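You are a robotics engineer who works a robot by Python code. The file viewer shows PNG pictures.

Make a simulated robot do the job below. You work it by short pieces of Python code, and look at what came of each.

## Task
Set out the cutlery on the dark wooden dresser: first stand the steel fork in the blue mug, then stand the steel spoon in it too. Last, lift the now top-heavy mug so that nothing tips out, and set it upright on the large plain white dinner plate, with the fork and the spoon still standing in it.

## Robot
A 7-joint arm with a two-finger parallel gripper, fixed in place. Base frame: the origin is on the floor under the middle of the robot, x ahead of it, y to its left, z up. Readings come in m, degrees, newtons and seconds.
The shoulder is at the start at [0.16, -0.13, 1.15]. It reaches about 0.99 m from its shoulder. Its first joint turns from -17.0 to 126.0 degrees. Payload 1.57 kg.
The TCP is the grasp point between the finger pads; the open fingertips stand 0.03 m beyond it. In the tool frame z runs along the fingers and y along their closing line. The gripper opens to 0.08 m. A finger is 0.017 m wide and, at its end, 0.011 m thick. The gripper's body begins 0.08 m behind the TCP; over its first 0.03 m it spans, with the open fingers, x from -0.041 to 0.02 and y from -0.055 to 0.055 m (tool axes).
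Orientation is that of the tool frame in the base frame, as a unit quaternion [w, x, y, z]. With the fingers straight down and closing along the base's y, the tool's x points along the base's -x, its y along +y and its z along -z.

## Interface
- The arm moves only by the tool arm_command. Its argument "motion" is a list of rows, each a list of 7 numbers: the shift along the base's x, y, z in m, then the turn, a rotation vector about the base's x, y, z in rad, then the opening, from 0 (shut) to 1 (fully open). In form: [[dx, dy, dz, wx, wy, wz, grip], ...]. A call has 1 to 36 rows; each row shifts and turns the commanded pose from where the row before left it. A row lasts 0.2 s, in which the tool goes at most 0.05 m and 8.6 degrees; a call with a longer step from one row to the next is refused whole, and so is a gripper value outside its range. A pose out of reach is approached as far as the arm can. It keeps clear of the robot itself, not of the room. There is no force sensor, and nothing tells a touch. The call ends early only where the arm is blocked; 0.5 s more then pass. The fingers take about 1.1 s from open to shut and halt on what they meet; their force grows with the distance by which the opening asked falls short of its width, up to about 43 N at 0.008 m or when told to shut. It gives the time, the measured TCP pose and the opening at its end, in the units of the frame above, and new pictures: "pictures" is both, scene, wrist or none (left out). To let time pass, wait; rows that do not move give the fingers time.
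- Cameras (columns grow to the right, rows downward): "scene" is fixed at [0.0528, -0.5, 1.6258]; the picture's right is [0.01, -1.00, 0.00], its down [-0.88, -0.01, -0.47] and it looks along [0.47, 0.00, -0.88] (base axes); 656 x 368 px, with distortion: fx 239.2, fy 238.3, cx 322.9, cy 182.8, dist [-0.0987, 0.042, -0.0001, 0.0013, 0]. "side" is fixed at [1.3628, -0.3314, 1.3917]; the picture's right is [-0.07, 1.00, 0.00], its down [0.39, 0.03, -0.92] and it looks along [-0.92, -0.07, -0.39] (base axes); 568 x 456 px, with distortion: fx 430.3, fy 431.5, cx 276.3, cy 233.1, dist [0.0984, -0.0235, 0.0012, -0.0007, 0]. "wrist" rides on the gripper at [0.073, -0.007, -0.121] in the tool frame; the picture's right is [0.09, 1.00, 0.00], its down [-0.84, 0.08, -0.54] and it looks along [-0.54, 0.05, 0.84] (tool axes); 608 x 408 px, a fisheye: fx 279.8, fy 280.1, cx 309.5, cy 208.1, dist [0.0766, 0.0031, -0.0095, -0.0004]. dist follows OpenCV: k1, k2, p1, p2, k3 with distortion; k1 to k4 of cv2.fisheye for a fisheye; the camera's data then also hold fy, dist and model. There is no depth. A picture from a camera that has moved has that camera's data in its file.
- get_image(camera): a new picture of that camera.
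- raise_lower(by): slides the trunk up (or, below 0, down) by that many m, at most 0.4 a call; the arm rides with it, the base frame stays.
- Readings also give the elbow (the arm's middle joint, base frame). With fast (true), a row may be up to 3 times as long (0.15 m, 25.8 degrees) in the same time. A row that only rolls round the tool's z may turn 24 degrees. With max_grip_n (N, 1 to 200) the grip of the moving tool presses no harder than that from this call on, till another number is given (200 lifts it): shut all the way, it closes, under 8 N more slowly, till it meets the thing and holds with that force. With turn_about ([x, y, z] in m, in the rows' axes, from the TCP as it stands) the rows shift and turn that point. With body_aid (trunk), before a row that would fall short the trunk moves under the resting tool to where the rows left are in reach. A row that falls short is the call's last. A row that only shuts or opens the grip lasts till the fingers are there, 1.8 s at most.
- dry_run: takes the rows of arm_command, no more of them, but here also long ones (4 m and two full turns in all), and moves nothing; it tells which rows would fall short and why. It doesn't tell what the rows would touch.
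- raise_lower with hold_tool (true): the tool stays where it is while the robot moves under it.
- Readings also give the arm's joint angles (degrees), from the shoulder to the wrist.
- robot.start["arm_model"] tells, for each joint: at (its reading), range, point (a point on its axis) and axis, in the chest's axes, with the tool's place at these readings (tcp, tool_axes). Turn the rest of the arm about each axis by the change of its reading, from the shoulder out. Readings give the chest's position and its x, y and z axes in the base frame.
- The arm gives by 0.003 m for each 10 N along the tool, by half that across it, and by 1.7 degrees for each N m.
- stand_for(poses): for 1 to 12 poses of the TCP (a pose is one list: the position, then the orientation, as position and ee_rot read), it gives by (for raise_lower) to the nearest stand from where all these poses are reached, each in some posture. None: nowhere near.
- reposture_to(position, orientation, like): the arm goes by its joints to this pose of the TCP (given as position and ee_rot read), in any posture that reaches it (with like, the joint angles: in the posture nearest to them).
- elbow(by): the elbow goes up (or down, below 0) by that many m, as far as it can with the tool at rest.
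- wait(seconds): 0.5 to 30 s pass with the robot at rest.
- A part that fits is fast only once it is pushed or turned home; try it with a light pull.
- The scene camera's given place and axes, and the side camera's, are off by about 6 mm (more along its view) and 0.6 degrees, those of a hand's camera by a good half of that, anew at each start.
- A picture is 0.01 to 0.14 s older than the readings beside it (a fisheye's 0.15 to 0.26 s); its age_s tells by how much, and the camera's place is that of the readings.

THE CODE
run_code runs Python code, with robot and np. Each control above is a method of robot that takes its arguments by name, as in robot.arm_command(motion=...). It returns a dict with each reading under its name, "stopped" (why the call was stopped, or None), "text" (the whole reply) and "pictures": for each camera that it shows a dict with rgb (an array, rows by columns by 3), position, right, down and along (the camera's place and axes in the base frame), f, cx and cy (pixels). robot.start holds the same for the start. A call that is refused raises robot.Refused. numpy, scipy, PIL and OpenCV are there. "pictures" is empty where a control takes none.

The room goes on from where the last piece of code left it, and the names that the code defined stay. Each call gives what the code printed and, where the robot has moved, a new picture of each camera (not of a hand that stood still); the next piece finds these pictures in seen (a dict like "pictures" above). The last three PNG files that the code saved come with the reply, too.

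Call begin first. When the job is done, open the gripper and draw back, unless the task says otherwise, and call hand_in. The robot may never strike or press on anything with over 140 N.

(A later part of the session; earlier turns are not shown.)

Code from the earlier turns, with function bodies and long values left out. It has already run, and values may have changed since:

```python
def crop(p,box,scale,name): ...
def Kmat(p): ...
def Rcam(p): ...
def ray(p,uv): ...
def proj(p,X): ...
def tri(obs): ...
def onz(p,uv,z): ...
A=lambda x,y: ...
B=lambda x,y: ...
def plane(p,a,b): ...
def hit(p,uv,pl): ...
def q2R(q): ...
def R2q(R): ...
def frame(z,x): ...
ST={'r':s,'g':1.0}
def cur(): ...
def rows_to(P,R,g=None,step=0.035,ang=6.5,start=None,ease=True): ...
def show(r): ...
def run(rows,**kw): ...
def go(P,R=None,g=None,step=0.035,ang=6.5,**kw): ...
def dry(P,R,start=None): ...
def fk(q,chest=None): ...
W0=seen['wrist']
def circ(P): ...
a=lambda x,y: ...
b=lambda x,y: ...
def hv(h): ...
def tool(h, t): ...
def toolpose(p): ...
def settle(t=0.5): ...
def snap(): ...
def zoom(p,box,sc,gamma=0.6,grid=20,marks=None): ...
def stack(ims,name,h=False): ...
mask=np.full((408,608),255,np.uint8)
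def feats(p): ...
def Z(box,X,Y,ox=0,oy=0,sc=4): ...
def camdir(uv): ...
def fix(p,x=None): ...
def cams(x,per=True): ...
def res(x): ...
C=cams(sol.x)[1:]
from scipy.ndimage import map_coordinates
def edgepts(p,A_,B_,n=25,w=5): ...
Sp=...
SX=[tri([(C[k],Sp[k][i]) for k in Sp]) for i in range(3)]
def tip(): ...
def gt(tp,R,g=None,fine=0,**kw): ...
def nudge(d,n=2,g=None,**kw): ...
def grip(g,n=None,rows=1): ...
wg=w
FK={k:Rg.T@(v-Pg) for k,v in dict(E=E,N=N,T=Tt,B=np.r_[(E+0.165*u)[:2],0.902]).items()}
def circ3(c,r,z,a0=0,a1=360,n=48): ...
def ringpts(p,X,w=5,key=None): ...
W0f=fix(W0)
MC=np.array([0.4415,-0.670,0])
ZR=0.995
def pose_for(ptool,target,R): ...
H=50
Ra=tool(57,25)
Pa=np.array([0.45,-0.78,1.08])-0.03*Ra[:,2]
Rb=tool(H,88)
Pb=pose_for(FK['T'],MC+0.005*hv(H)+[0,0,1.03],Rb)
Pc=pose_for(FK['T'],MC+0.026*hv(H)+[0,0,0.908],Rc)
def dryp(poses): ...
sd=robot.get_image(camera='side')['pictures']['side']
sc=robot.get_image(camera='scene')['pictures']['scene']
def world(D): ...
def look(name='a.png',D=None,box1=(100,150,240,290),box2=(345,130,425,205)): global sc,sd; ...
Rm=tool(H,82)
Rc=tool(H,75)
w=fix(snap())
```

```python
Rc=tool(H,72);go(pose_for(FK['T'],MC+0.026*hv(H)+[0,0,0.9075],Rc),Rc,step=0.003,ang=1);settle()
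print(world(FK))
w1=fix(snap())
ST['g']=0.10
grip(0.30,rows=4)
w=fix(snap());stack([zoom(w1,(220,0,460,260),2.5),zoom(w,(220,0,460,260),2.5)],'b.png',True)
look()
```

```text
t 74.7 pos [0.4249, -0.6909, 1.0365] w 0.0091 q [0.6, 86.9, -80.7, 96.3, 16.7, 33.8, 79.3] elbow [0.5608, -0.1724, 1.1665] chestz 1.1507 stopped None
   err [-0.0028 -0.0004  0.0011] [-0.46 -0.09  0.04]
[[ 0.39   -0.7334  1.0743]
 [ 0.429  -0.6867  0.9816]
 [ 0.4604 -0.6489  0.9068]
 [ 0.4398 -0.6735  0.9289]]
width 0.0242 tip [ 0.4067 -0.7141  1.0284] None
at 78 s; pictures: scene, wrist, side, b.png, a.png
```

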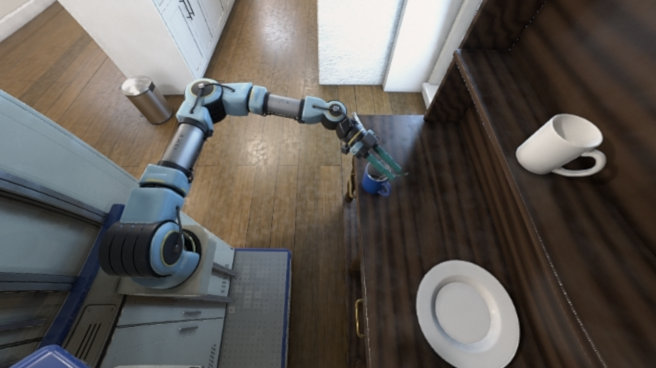

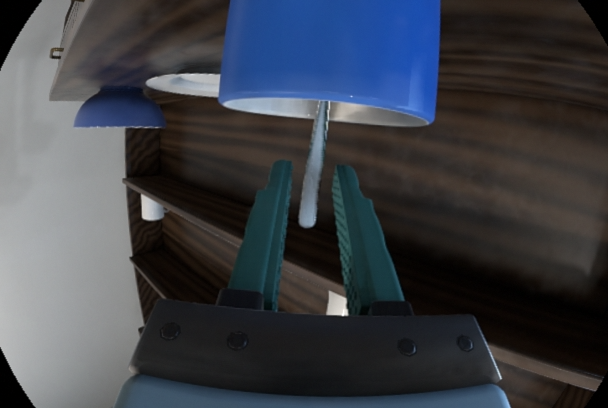

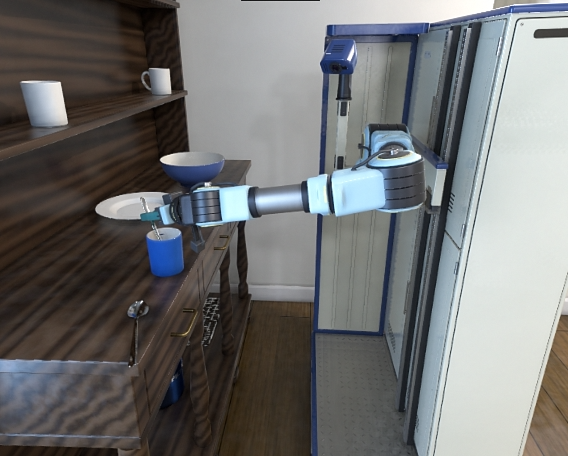

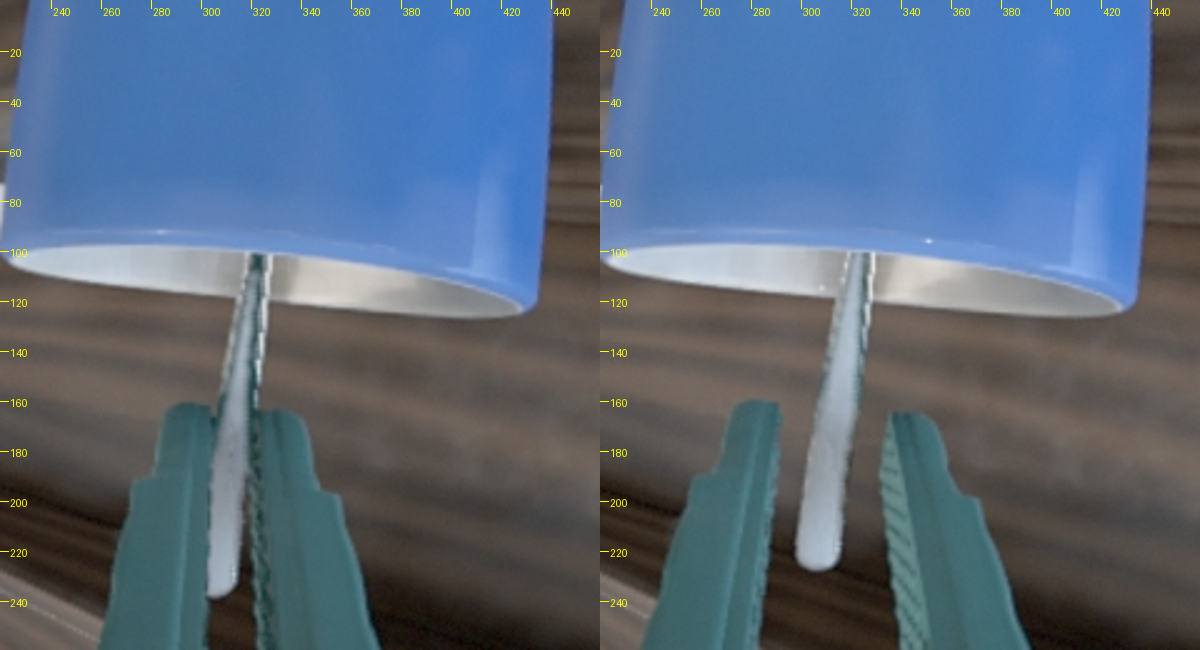

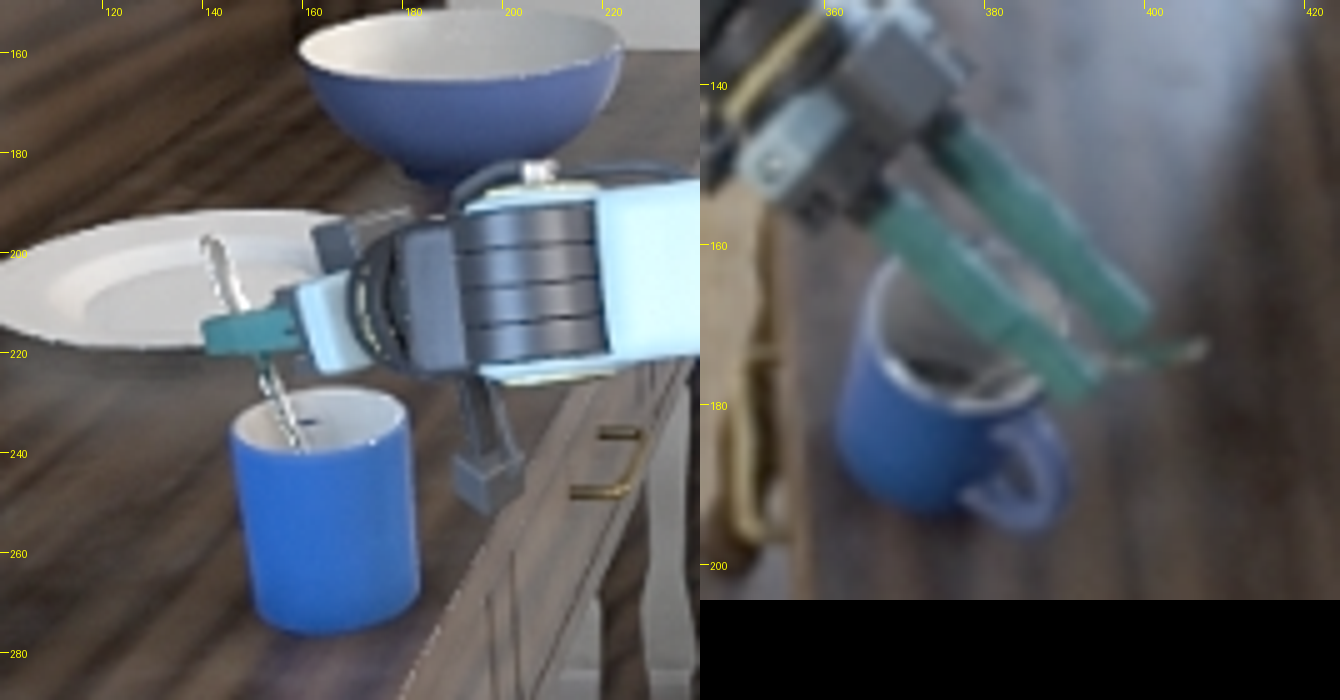

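```python
P,R=cur()
go(P-0.07*R[:,2]+[0,0,0.02],R,step=0.015);settle()
gt([0.48,-0.64,1.14],tool(70,45),g=0.45)
gt([0.49,-0.67,1.11],tool(120,0))
wa=fix(snap())
zoom(wa,(160,0,460,220),4).save('a.png')
```

```text
t 79.9 pos [0.4681, -0.6406, 1.0794] w 0.0242 q [-6.6, 83.8, -83.7, 96.9, 14.8, 40.9, 78.9] elbow [0.5637, -0.1209, 1.1922] chestz 1.1512 stopped None
   err [-0.0004 -0.0009  0.0007] [0. 0. 0.]
t 82.4 pos [0.485, -0.6202, 1.161] w 0.0362 q [-6.8, 47.2, -74.7, 102.7, 12.8, 34.0, 51.4] elbow [0.4652, -0.1323, 1.4168] chestz 1.1512 stopped None
   tip [ 0.4777 -0.64    1.1396] err [0.0023 0.     0.0004] [0.03 0.02 0.27]
t 86.2 pos [0.4904, -0.6697, 1.1411] w 0.0362 q [41.0, 41.7, -31.9, 70.1, 21.9, 74.1, -12.5] elbow [0.3674, -0.337, 1.4302] chestz 1.1512 stopped None
   tip [ 0.4907 -0.6702  1.1113] err [-0.0006  0.0002 -0.0013] [ 0.02  0.26 -0.1 ]
at 87 s; pictures: scene, wrist, side, a.png
```

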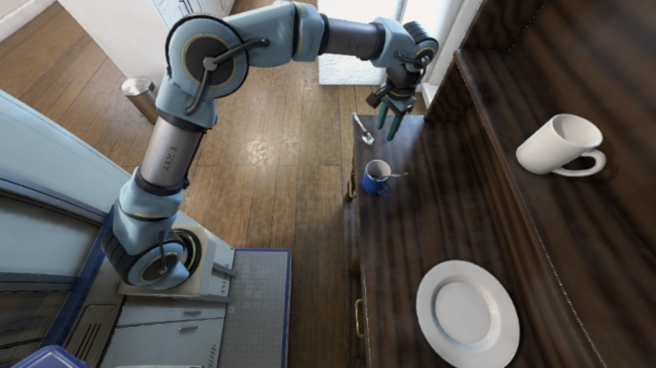

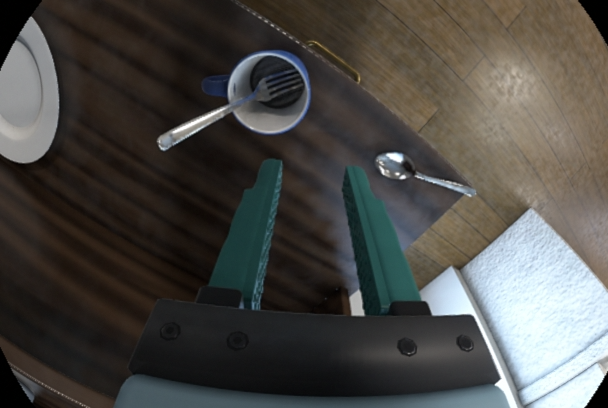

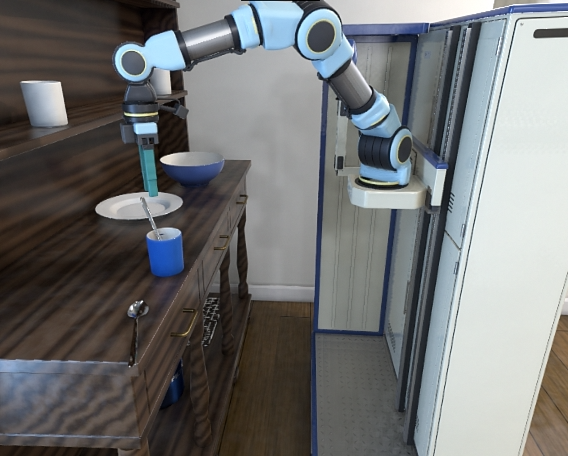

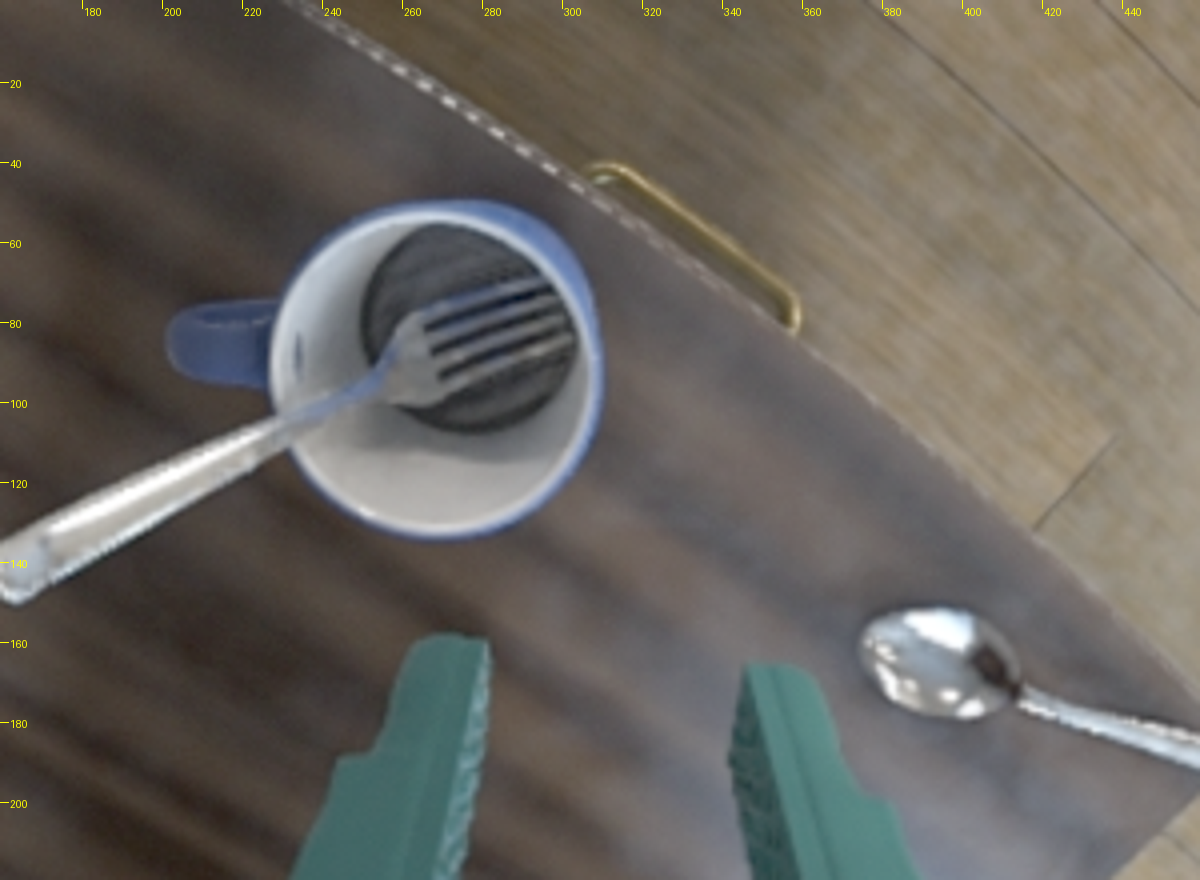

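```python
gt([0.68,-0.64,1.03],tool(106,35))
gt([0.70,-0.655,0.965],tool(106,50))
ws=fix(snap())
zoom(ws,(140,20,480,190),3.5,marks=proj(ws,[x[0] for x in SX])).save('a.png')
```

```text
t 89.4 pos [0.6768, -0.6235, 1.0527] w 0.0362 q [10.9, 49.8, -44.0, 85.2, 24.0, 26.7, 20.7] elbow [0.4751, -0.2179, 1.3876] chestz 1.1505 stopped None
   tip [ 0.6815 -0.6396  1.0278] err [-0.0016 -0.0003  0.0021] [-0.23 -0.31 -0.02]
t 91.2 pos [0.6924, -0.6337, 0.9862] w 0.0362 q [5.2, 60.6, -47.4, 90.9, 27.6, 3.5, 27.1] elbow [0.5204, -0.1926, 1.3218] chestz 1.1505 stopped None
   tip [ 0.699  -0.6557  0.9669] err [ 0.001   0.0007 -0.0018] [0.06 0.26 0.19]
at 92 s; pictures: scene, wrist, side, a.png
```

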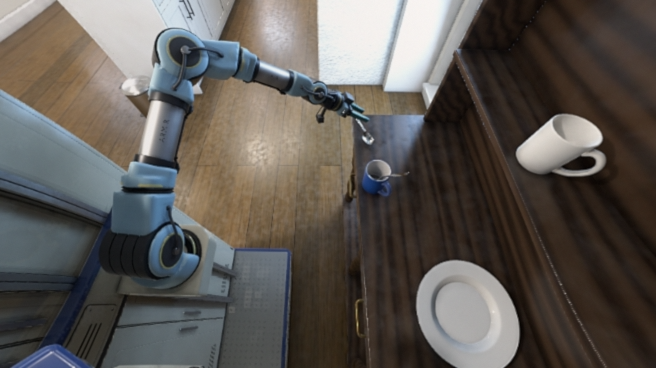

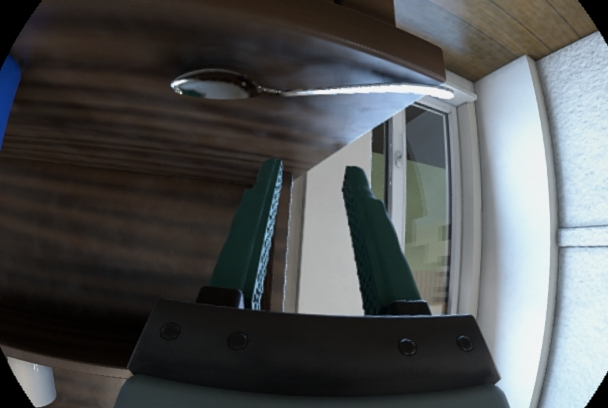

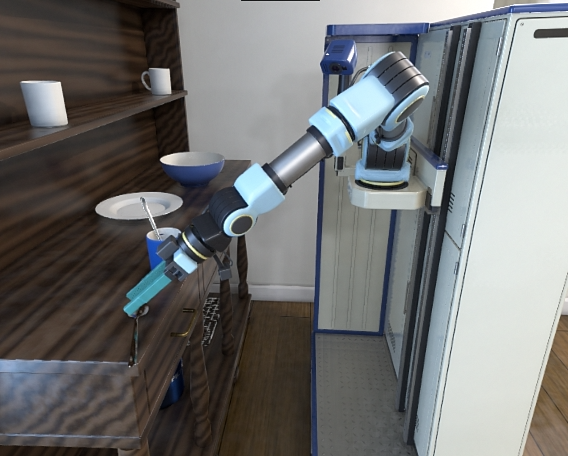

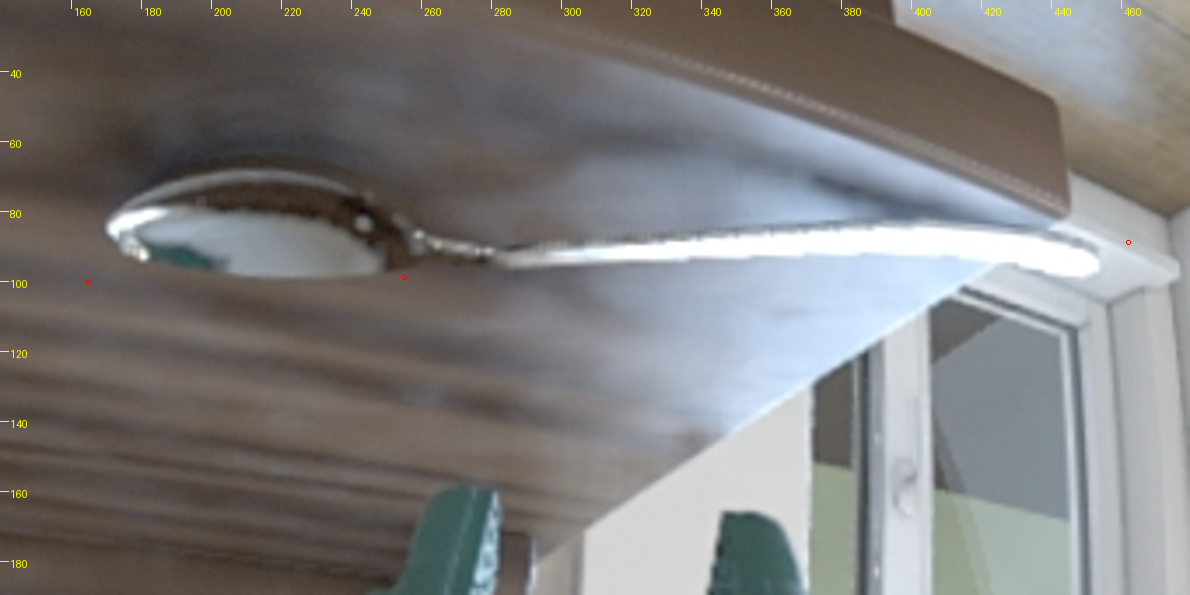

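```python
z_=lambda X,Y:Z((140,20),X,Y,sc=3.5)
obs=[z_(107,227),z_(1099,265),z_(422,243)]
SX=[tri([(C[k],Sp[k][i]) for k in Sp]+[(ws,obs[i])]) for i in range(3)]
for x in SX: print(x)
STp,SE,SN=[x[0] for x in SX]
us=STp-SE;us[2]=0;Ls=np.linalg.norm(us);us/=Ls;hs=np.degrees(np.arctan2(us[1],us[0]))%360;print(Ls,hs)
vpl=(SE,np.cross(us,[0,0,1]))
for t in [(1090,263),(1000,245),(900,240),(800,242),(700,248),(600,254),(510,257),(422,243),(107,227)]:
    X=hit(ws,z_(*t),vpl);print(t,round((X-SE)@us,4),X)
print('corner',tri([(ws,z_(1069,216)),(C[3],Z((230,20),345,1010,sc=5))]))
for d in (0.055,0.065):
  for t in (0,5,10):
    G=SE+d*us;G[2]=0.903;R1=tool(hs,t);Wp=G-0.255*R1[:,2];print(d,t,np.linalg.norm(Wp-[0.16,-0.13,1.15]))
```

```text
(array([ 0.605 , -0.6779,  0.9131]), [0.0028, 0.0021, 0.0029, 0.0022])
(array([ 0.7849, -0.6209,  0.9031]), [0.0009, 0.0006, 0.0012, 0.0005])
(array([ 0.6632, -0.6594,  0.9156]), [0.0009, 0.0011, 0.0007, 0.0013])
0.18870037643954138 197.586172484824
(1090, 263) 0.0025 [ 0.7826 -0.6216  0.9029]
(1000, 245) 0.0217 [ 0.7643 -0.6274  0.9025]
(900, 240) 0.0419 [ 0.745  -0.6335  0.9049]
(800, 242) 0.0609 [ 0.7269 -0.6393  0.9082]
(700, 248) 0.0791 [ 0.7095 -0.6448  0.9117]
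(600, 254) 0.0968 [ 0.6927 -0.6501  0.9147]
(510, 257) 0.1126 [ 0.6776 -0.6549  0.9165]
(422, 243) 0.1286 [ 0.6623 -0.6597  0.9144]
(107, 227) 0.1907 [ 0.6032 -0.6785  0.911 ]
corner (array([ 0.7708, -0.6156,  0.8991]), [0.0007, 0.0007])
0.055 0 0.7650804795678184
0.055 5 0.7539130222925091
0.055 10 0.7433097327691974
0.065 0 0.7599998870899479
0.065 5 0.7490534210797309
0.065 10 0.7386789916442239
at 92 s; pictures: none, as the robot has not moved
```

```python
G=SE+0.056*us;G[2]=0.903;R1=tool(hs,9)
gt([0.70,-0.64,1.0],tool(120,25))
dry(G-0.03*R1[:,2],R1)
gt([G[0]-0.005,G[1],0.98],R1)
gt(G+[0,0,0.03],R1,step=0.015,fine=1)
w=fix(snap())
zoom(w,(200,0,420,260),4,marks=proj(w,[G,SE,SN])).save('a.png')
```

```text
t 94.1 pos [0.6941, -0.6284, 1.0266] w 0.0362 q [24.9, 49.7, -27.3, 77.0, 21.5, 34.0, 5.3] elbow [0.4479, -0.2854, 1.3848] chestz 1.1504 stopped None
   tip [ 0.7004 -0.6394  0.9992] err [-0.0003 -0.0006  0.0008] [ 0.05  0.03 -0.25]
every row is in reach
t 98.8 pos [0.7208, -0.64, 1.0113] w 0.0362 q [44.7, 66.1, 0.0, 37.3, 8.5, 72.8, -64.5] elbow [0.4314, -0.4003, 1.2785] chestz 1.1504 stopped None
   tip [ 0.7252 -0.6385  0.9817] err [ 0.0013  0.0008 -0.0017] [-0.11 -0.08  0.03]
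t 101.1 pos [0.7271, -0.6384, 0.9622] w 0.0362 q [44.4, 69.7, 0.3, 37.5, 8.3, 68.8, -64.7] elbow [0.4395, -0.4039, 1.2543] chestz 1.1504 stopped None
t 102.3 pos [0.7284, -0.6394, 0.96] w 0.0362 q [44.2, 69.6, 0.2, 37.6, 8.2, 68.4, -64.5] elbow [0.4402, -0.4013, 1.2509] chestz 1.1504 stopped None
   tip [ 0.7327 -0.6381  0.9301] err [-0.0012  0.0002  0.0029] [ 0.26 -0.14 -0.06]
at 103 s; pictures: scene, wrist, side, a.png
```

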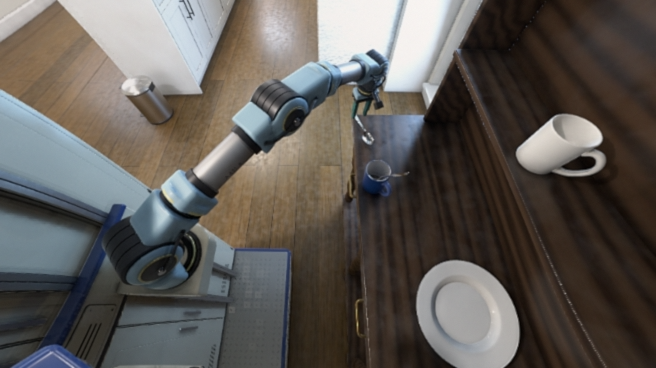

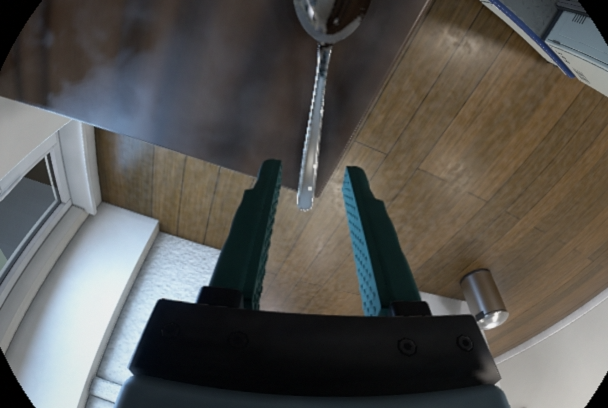

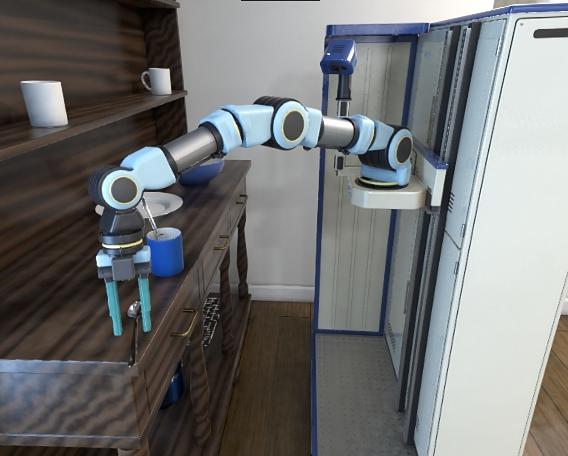

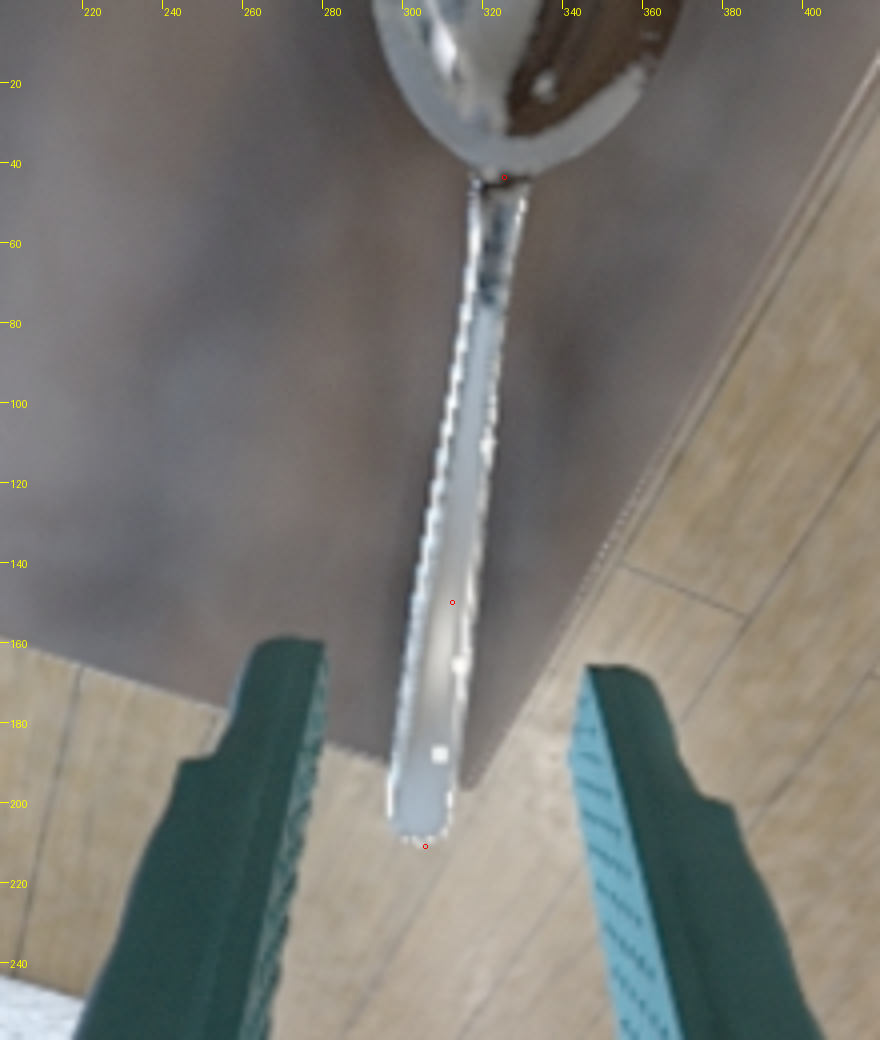

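```python
vs=np.cross([0,0,1],us);print(vs)
G=SE+0.056*us-0.0005*np.array([0,1,0]);G[2]=0.909
gt(G,R1,g=0.36,step=0.006)
for i in range(6):
    t=tip()
    if t[2]<0.9032: break
    print(nudge([0,0,-min(0.002,t[2]-0.9022)]))
w=fix(snap());print(tip(),(tip()-G)@vs)
zoom(w,(240,0,400,260),4,marks=proj(w,[SE,SN])).save('a.png')
```

```text
[ 0.3021 -0.9533  0.    ]
t 104.7 pos [0.726, -0.6384, 0.9407] w 0.0287 q [44.5, 70.5, 0.4, 39.5, 8.3, 65.7, -65.1] elbow [0.4424, -0.4058, 1.2487] chestz 1.1504 stopped None
   tip [ 0.7307 -0.6372  0.9113] err [ 0.001  -0.0012 -0.0023] [ 0.2   0.2  -0.05]
[ 0.7305 -0.6371  0.9088]
[ 0.7308 -0.6375  0.9075]
[ 0.7323 -0.6385  0.9047]
[ 0.7324 -0.638   0.9035]
[ 0.7315 -0.6382  0.9024]
[ 0.732  -0.6386  0.9021] 0.00045219609553426434
at 112 s; pictures: scene, wrist, side, a.png
```

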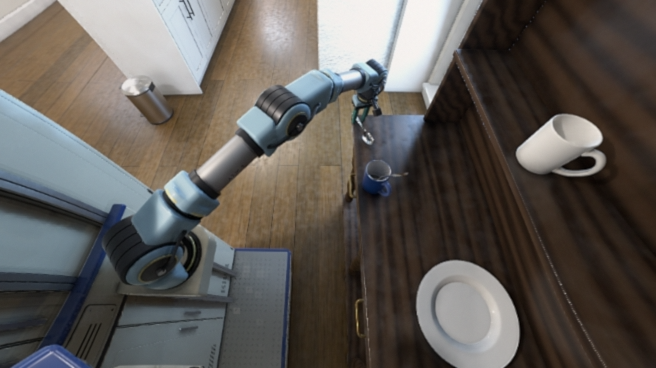

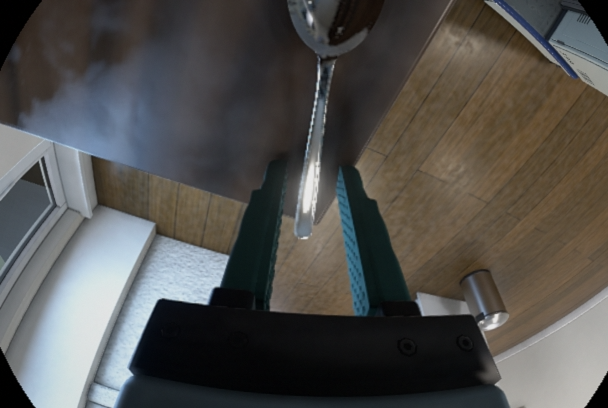

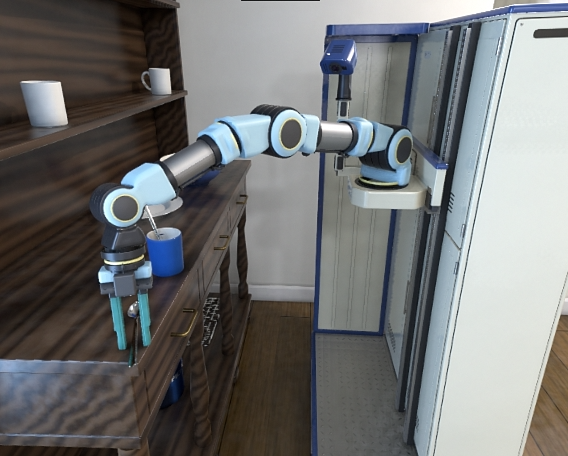

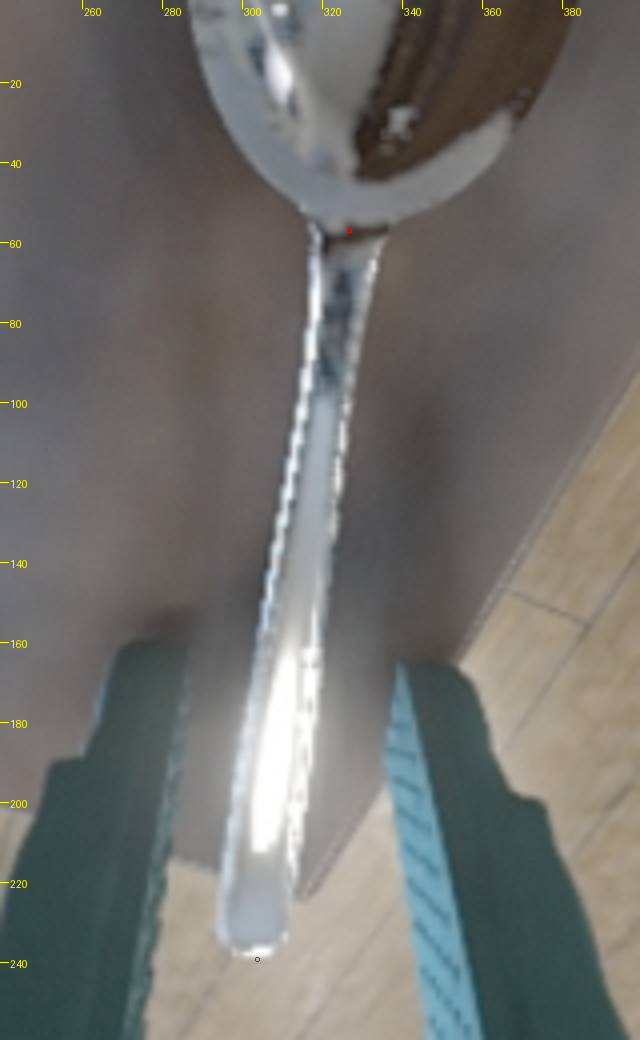

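```python
grip(0.0,20,rows=5)
wg=fix(snap());Pg,Rg=cur()
pt=lambda d,z:np.r_[(SE+d*us)[:2],z]
SP={k:Rg.T@(v-Pg)*[1,0,1] for k,v in dict(E=SE,N=pt(0.1126,0.9165),B=pt(0.158,0.9),T=pt(0.19,0.911)).items()};print(SP)
if 0.006<ST['r']['width']<0.014:
    print(nudge([-0.003,-0.003,0.022],n=6))
w=fix(snap());print(ST['r']['width'])
stack([zoom(wg,(240,0,400,260),3),zoom(w,(240,0,400,260),3)],'a.png',True)
```

```text
width 0.0097 tip [ 0.7316 -0.6382  0.9019] None
{'E': array([-0.0555,  0.    ,  0.0378]), 'N': array([0.0534, 0.    , 0.0065]), 'B': array([0.1009, 0.    , 0.0154]), 'T': array([ 0.1307,  0.    , -0.0006])}
[ 0.7276 -0.6404  0.9245]
0.0097
at 118 s; pictures: scene, wrist, side, a.png
```

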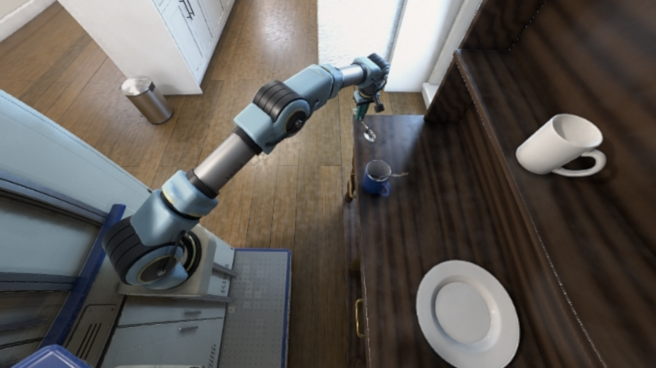

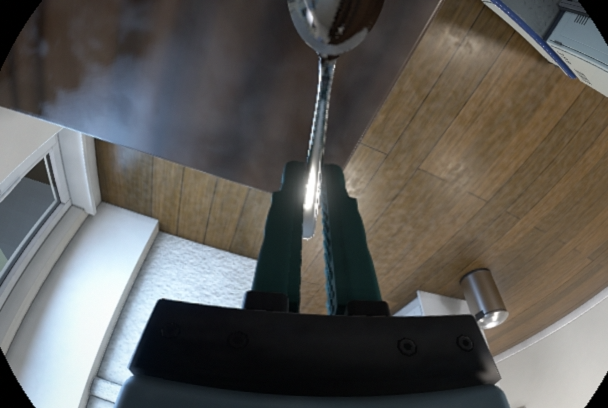

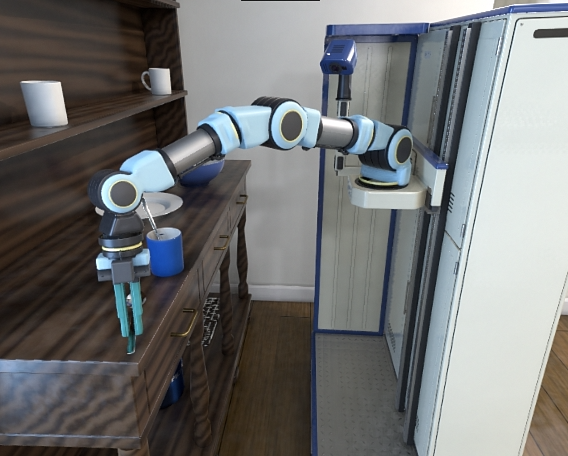

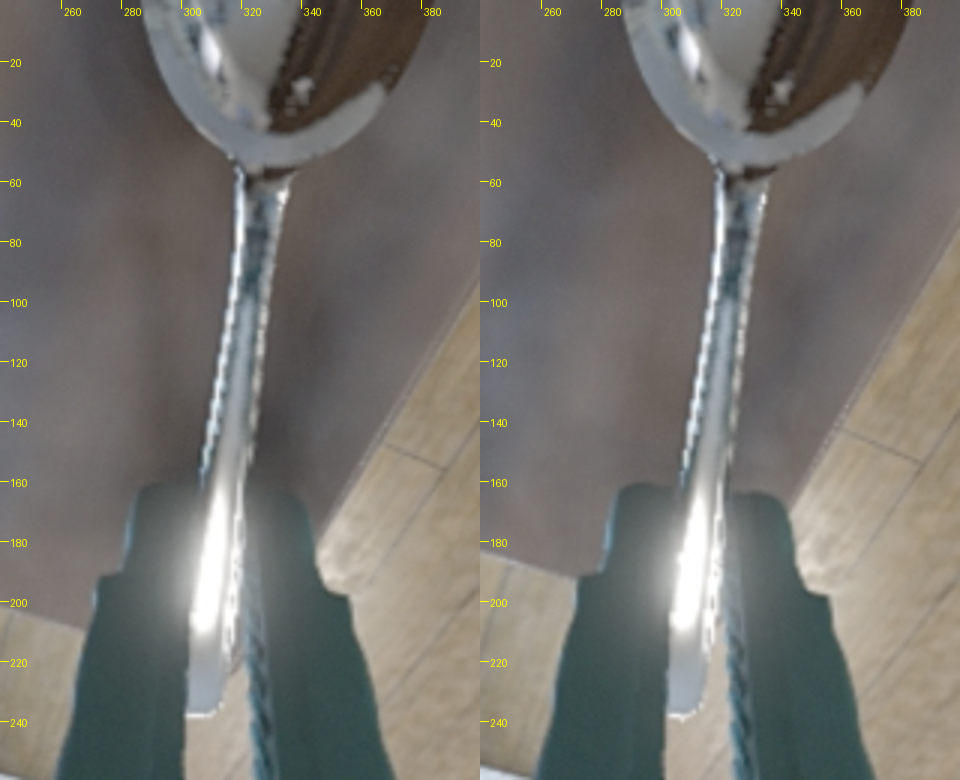

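```python
print('fork rim crossing',onz(wa,Z((160,0),288,428),0.997)-MC,'tines',onz(wa,Z((160,0),560,305),0.912)-MC)
sd=robot.get_image(camera='side')['pictures']['side']
FE,e=tri([(wa,(158.5,145)),(sd,(141-2.5,197))]);print(FE,e,np.degrees(np.arctan2(*(FE-MC)[1::-1]))%360)
H2=70
def tp(t,R): return np.array(t)-0.03*R[:,2]
Ra=tool(175,15);Rb=tool(115,35);Rb2=tool(80,62);Rc=tool(H2,90)
path=[(tp([0.66,-0.70,1.04],Ra),Ra),(tp([0.57,-0.75,1.10],Rb),Rb),(tp([0.48,-0.73,1.15],Rb2),Rb2),(pose_for(SP['T'],MC+0.008*hv(H2)+[0,0,1.035],Rc),Rc)]
dryp(path)
for P,R in path:
    go(P,R,step=0.018,ang=4);settle();print(ST['r']['width'])
w=fix(snap())
stack([zoom(wg,(240,0,400,260),3),zoom(w,(240,0,400,260),3)],'b.png',True)
look(D=SP,box1=(100,130,240,290))
```

```text
fork rim crossing [-0.0226 -0.0273  0.997 ] tines [0.0181 0.0226 0.912 ]
[ 0.3893 -0.7338  1.0656] [0.0013, 0.0013] 230.6991452804325
21 every row is in reach
t 120.6 pos [0.6521, -0.6997, 1.0674] w 0.0097 q [51.2, 56.5, -3.2, 48.7, 15.1, 65.4, -52.9] elbow [0.3811, -0.408, 1.3407] chestz 1.1498 stopped None
   err [0.0002 0.0004 0.0016] [-0.19 -0.04 -0.06]
0.0097
t 125.1 pos [0.5627, -0.7342, 1.1277] w 0.0097 q [37.8, 38.2, -26.1, 83.8, 20.8, 27.0, -4.3] elbow [0.3684, -0.311, 1.4459] chestz 1.1498 stopped None
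   err [ 0.     -0.0002 -0.0031] [0.01 0.1  0.32]
0.0097
t 129.1 pos [0.4853, -0.704, 1.1614] w 0.0097 q [-1.1, 57.0, -76.2, 103.3, 24.9, 11.2, 36.9] elbow [0.5054, -0.16, 1.3622] chestz 1.1498 stopped None
   err [-0.0007  0.0001  0.0027] [ 0.35 -0.28 -0.02]
0.0097
t 132.1 pos [0.4431, -0.6631, 1.1665] w 0.0097 q [-10.4, 91.6, -93.9, 113.7, 35.0, 8.0, 54.7] elbow [0.5596, -0.0978, 1.1411] chestz 1.1498 stopped None
   err [ 0.0009  0.0001 -0.0008] [-0.43  0.19 -0.19]
0.0097
at 133 s; pictures: scene, wrist, side, b.png, a.png
```

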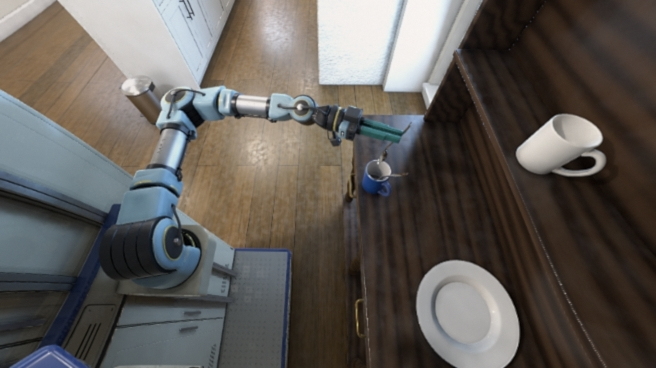

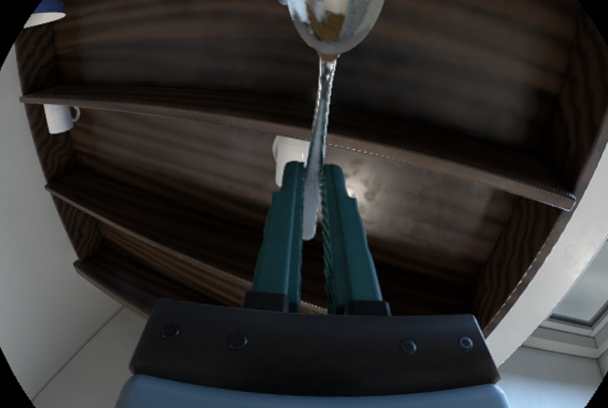

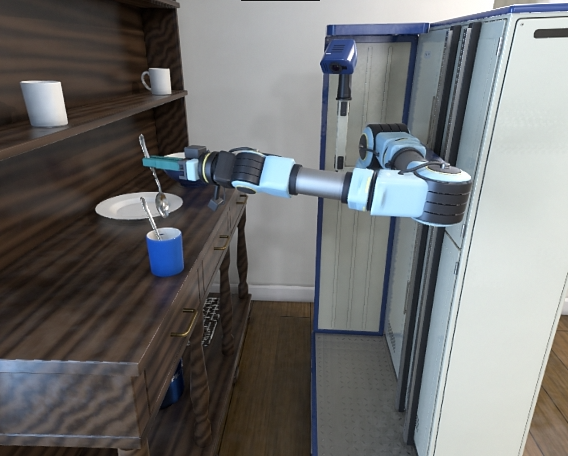

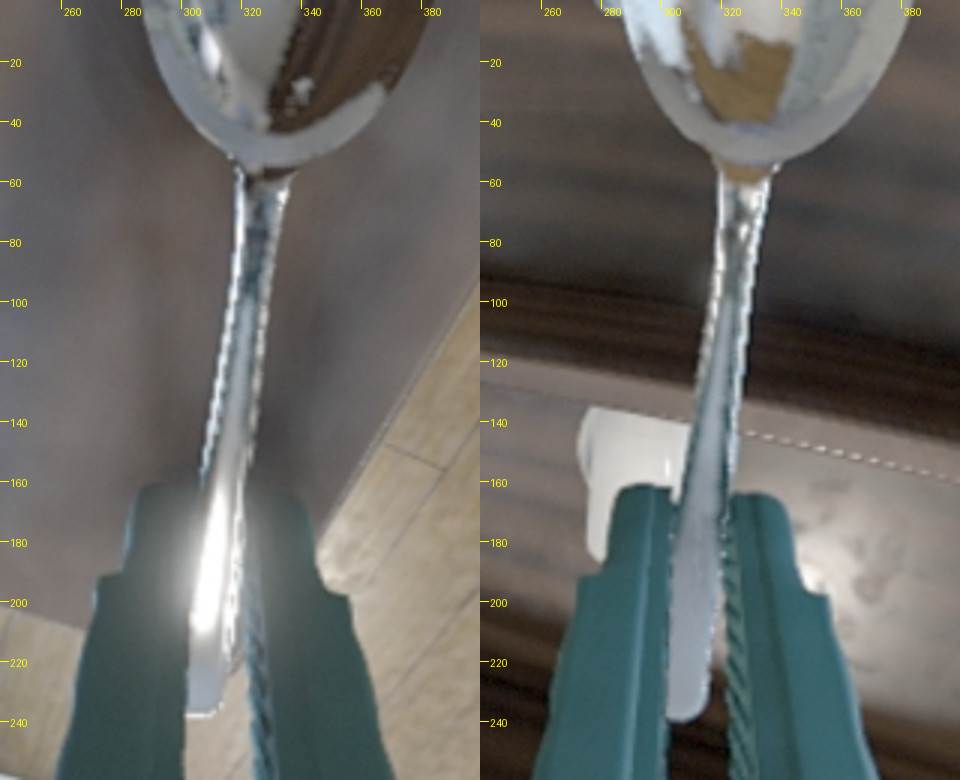

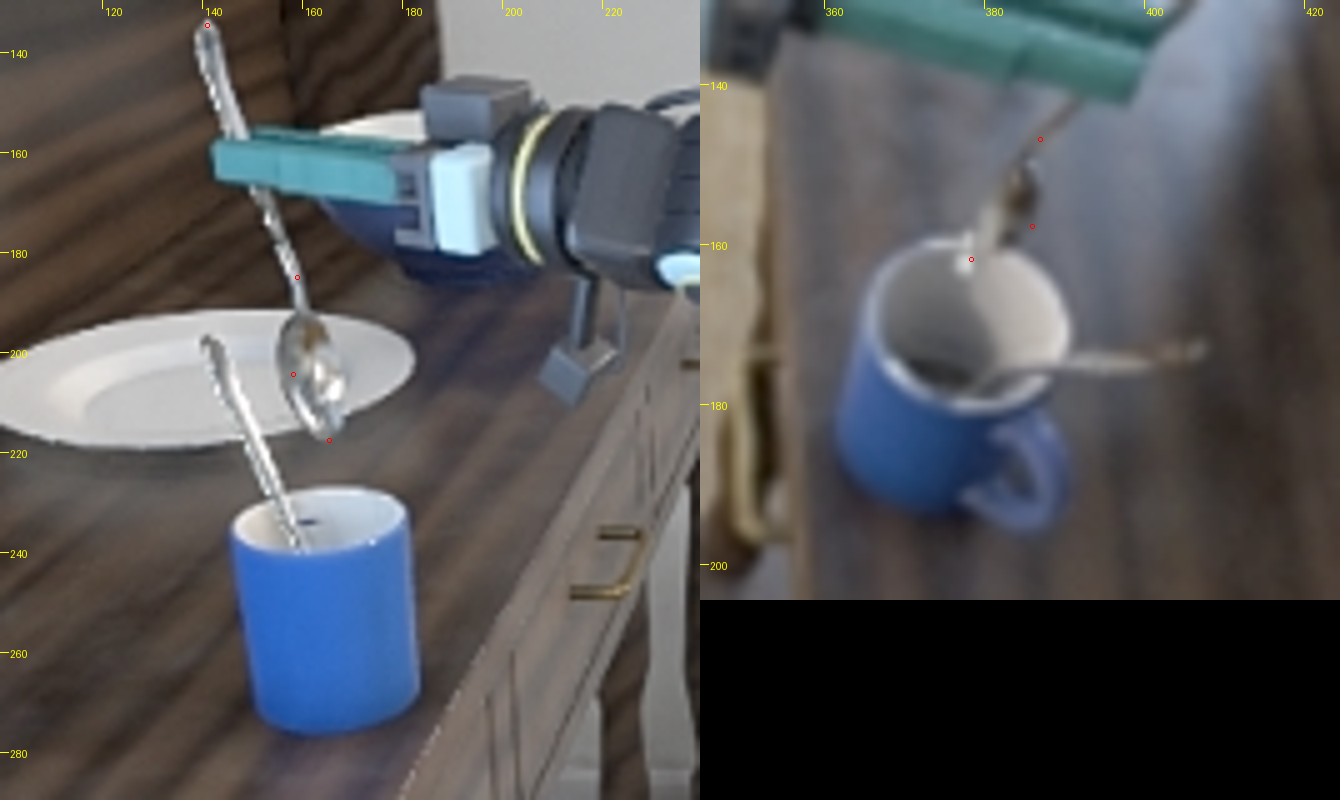

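```python
from scipy.spatial import cKDTree
fs=np.array([0,0.0105,0.0285,0.055,0.08,0.101,0.12,0.13,0.143,0.161,0.17,0.187,0.1995])
fz=np.array([0.9005,0.9,0.9005,0.9035,0.907,0.9095,0.9115,0.91,0.906,0.9028,0.9038,0.9115,0.9195])
ss=np.linspace(0,0.1995,150);zz=np.interp(ss,fs,fz);ww=np.interp(ss,[0,0.05,0.11,0.122,0.14,0.16,0.1995],[0.005,0.005,0.003,0.004,0.012,0.0135,0.011])
rE=-np.linalg.norm((FE-MC)[:2]);Lf=np.hypot(0.1995,0.019);rT=0.0315
ang=-np.arccos((rT-rE)/Lf)-np.arctan2(0.019,0.1995)
rr=rE+ss*np.cos(ang)-(zz-zz[0])*np.sin(ang);hh=FE[2]+0.002+ss*np.sin(ang)+(zz-zz[0])*np.cos(ang)
print(np.c_[rr,hh][::15],rr[-1],hh[-1])
FORK=np.array([MC+r_*hv(50.5)+k*w_*hv(140.5)+[0,0,h_] for r_,h_,w_ in zip(rr,hh,ww) for k in np.linspace(-1,1,9)])
FT=cKDTree(FORK)
spts=[]
vs=np.cross([0,0,1],us)
for d in np.linspace(0,0.13,60):
    z=np.interp(d,[0,0.0217,0.042,0.061,0.079,0.097,0.1126,0.13],[0.903,0.9025,0.905,0.908,0.9117,0.9147,0.9165,0.9144])
    for k in(-1,0,1): spts.append(pt(d,z)+vs*k*np.interp(d,[0,0.05,0.11],[0.006,0.005,0.003]))
for rho in np.linspace(0,1,8):
    for a_ in np.linspace(0,2*np.pi,40):
        d=0.159+0.031*rho*np.cos(a_);spts.append(pt(d,np.interp(d,[0.128,0.19],[0.9144,0.911])-0.0125*(1-rho**2))+vs*0.02*rho*np.sin(a_))
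SPT=(np.array(spts)-Pg)@Rg;SPT[:,1]-=SPT[:,1].mean()
def fingers(wd): return np.array([[x,sg*(wd/2+y),z] for sg in(-1,1) for x in np.linspace(-.0085,.0085,5) for y in np.linspace(0,.011,4) for z in np.linspace(-.02,.03,20)])
def clear(h,t,rad,z,lat=0,wd=0.01):
    R=tool(h,t);P=pose_for(SP['T'],MC+rad*hv(h)+lat*hv(h+90)+[0,0,z],R);X=P+SPT@R.T;Fg=P+fingers(wd)@R.T
    ins=X[X[:,2]<ZR];wall=0.035-np.linalg.norm((ins-MC)[:,:2],axis=1).max() if len(ins) else 1
    print(h,t,rad,z,'spoon-fork %.4f wall %.4f finger-fork %.4f finger z %.3f'%(FT.query(X)[0].min(),wall,FT.query(Fg)[0].min(),Fg[:,2].min()));return P,R
for a_ in [(88,0.012,0.99),(86,0.016,0.96),(82,0.021,0.935),(78,0.025,0.92),(78,0.026,0.914),(75,0.026,0.914),(72,0.026,0.914),(78,0.028,0.912)]:
    for h in (66,72): clear(h,*a_,wd=0.02)
```

```text
[[-0.0824  1.0676]
 [-0.0728  1.05  ]
 [-0.0617  1.0332]
 [-0.0498  1.0169]
 [-0.0375  1.0007]
 [-0.0256  0.9843]
 [-0.0141  0.9678]
 [-0.0084  0.948 ]
 [-0.002   0.9285]
 [ 0.0129  0.9138]] 0.0315 0.9027607525764704
66 88 0.012 0.99 spoon-fork 0.0319 wall 0.0202 finger-fork 0.0705 finger z 1.111
72 88 0.012 0.99 spoon-fork 0.0315 wall 0.0202 finger-fork 0.0692 finger z 1.111
66 86 0.016 0.96 spoon-fork 0.0180 wall 0.0122 finger-fork 0.0547 finger z 1.080
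72 86 0.016 0.96 spoon-fork 0.0175 wall 0.0122 finger-fork 0.0531 finger z 1.080
66 82 0.021 0.935 spoon-fork 0.0119 wall 0.0103 finger-fork 0.0367 finger z 1.052
72 82 0.021 0.935 spoon-fork 0.0113 wall 0.0103 finger-fork 0.0351 finger z 1.052
66 78 0.025 0.92 spoon-fork 0.0101 wall 0.0084 finger-fork 0.0229 finger z 1.033
72 78 0.025 0.92 spoon-fork 0.0095 wall 0.0084 finger-fork 0.0212 finger z 1.033
66 78 0.026 0.914 spoon-fork 0.0069 wall 0.0076 finger-fork 0.0201 finger z 1.027
72 78 0.026 0.914 spoon-fork 0.0062 wall 0.0076 finger-fork 0.0185 finger z 1.027
66 75 0.026 0.914 spoon-fork 0.0068 wall 0.0082 finger-fork 0.0136 finger z 1.024
72 75 0.026 0.914 spoon-fork 0.0061 wall 0.0082 finger-fork 0.0120 finger z 1.024
66 72 0.026 0.914 spoon-fork 0.0060 wall 0.0086 finger-fork 0.0071 finger z 1.021
72 72 0.026 0.914 spoon-fork 0.0054 wall 0.0086 finger-fork 0.0056 finger z 1.021
66 78 0.028 0.912 spoon-fork 0.0060 wall 0.0060 finger-fork 0.0206 finger z 1.025
72 78 0.028 0.912 spoon-fork 0.0056 wall 0.0060 finger-fork 0.0190 finger z 1.025
at 133 s; pictures: none, as the robot has not moved
```

```python
for a_ in [(88,0.012,0.99),(86,0.016,0.96),(82,0.021,0.935),(78,0.025,0.918)]:
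    P,R=clear(70,*a_);go(P,R,step=0.006,ang=1.5);settle()
print(world(SP))
w=fix(snap())
stack([zoom(w,(180,0,480,260),3)],'b.png',True)
look(D=SP)
```

```text
70 88 0.012 0.99 spoon-fork 0.0316 wall 0.0202 finger-fork 0.0706 finger z 1.111
t 135.2 pos [0.4432, -0.6634, 1.1217] w 0.0097 q [-10.6, 95.6, -90.8, 113.6, 37.3, 8.4, 57.5] elbow [0.5597, -0.0924, 1.1151] chestz 1.1498 stopped None
   err [ 0.0006 -0.0002 -0.0011] [ 0.59 -0.11  0.04]
70 86 0.016 0.96 spoon-fork 0.0177 wall 0.0122 finger-fork 0.0546 finger z 1.080
t 137.7 pos [0.4446, -0.6639, 1.0905] w 0.0097 q [-10.5, 95.8, -88.0, 112.9, 38.2, 9.0, 58.3] elbow [0.5613, -0.0935, 1.1094] chestz 1.1498 stopped None
   err [-0.0009 -0.0002 -0.0002] [-0.22  0.2   0.13]
70 82 0.021 0.935 spoon-fork 0.0115 wall 0.0103 finger-fork 0.0365 finger z 1.052
t 139.9 pos [0.4433, -0.668, 1.0634] w 0.0097 q [-9.3, 93.6, -84.6, 112.2, 38.5, 8.3, 57.7] elbow [0.5636, -0.106, 1.1219] chestz 1.1498 stopped None
   err [-0.001   0.0001  0.0009] [-0.07  0.16  0.28]
70 78 0.025 0.918 spoon-fork 0.0091 wall 0.0084 finger-fork 0.0213 finger z 1.031
t 141.9 pos [0.4396, -0.6739, 1.047] w 0.0097 q [-7.7, 89.8, -81.2, 112.1, 38.0, 6.3, 55.9] elbow [0.5635, -0.1133, 1.1453] chestz 1.1498 stopped None
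   err [ 0.001   0.0013 -0.0013] [ 0.08 -0.23 -0.34]
[[ 0.4234 -0.7194  1.0938]
 [ 0.441  -0.6696  0.9935]
 [ 0.4411 -0.6687  0.9452]
 [ 0.4484 -0.6482  0.9193]]
at 143 s; pictures: scene, wrist, side, b.png, a.png
```

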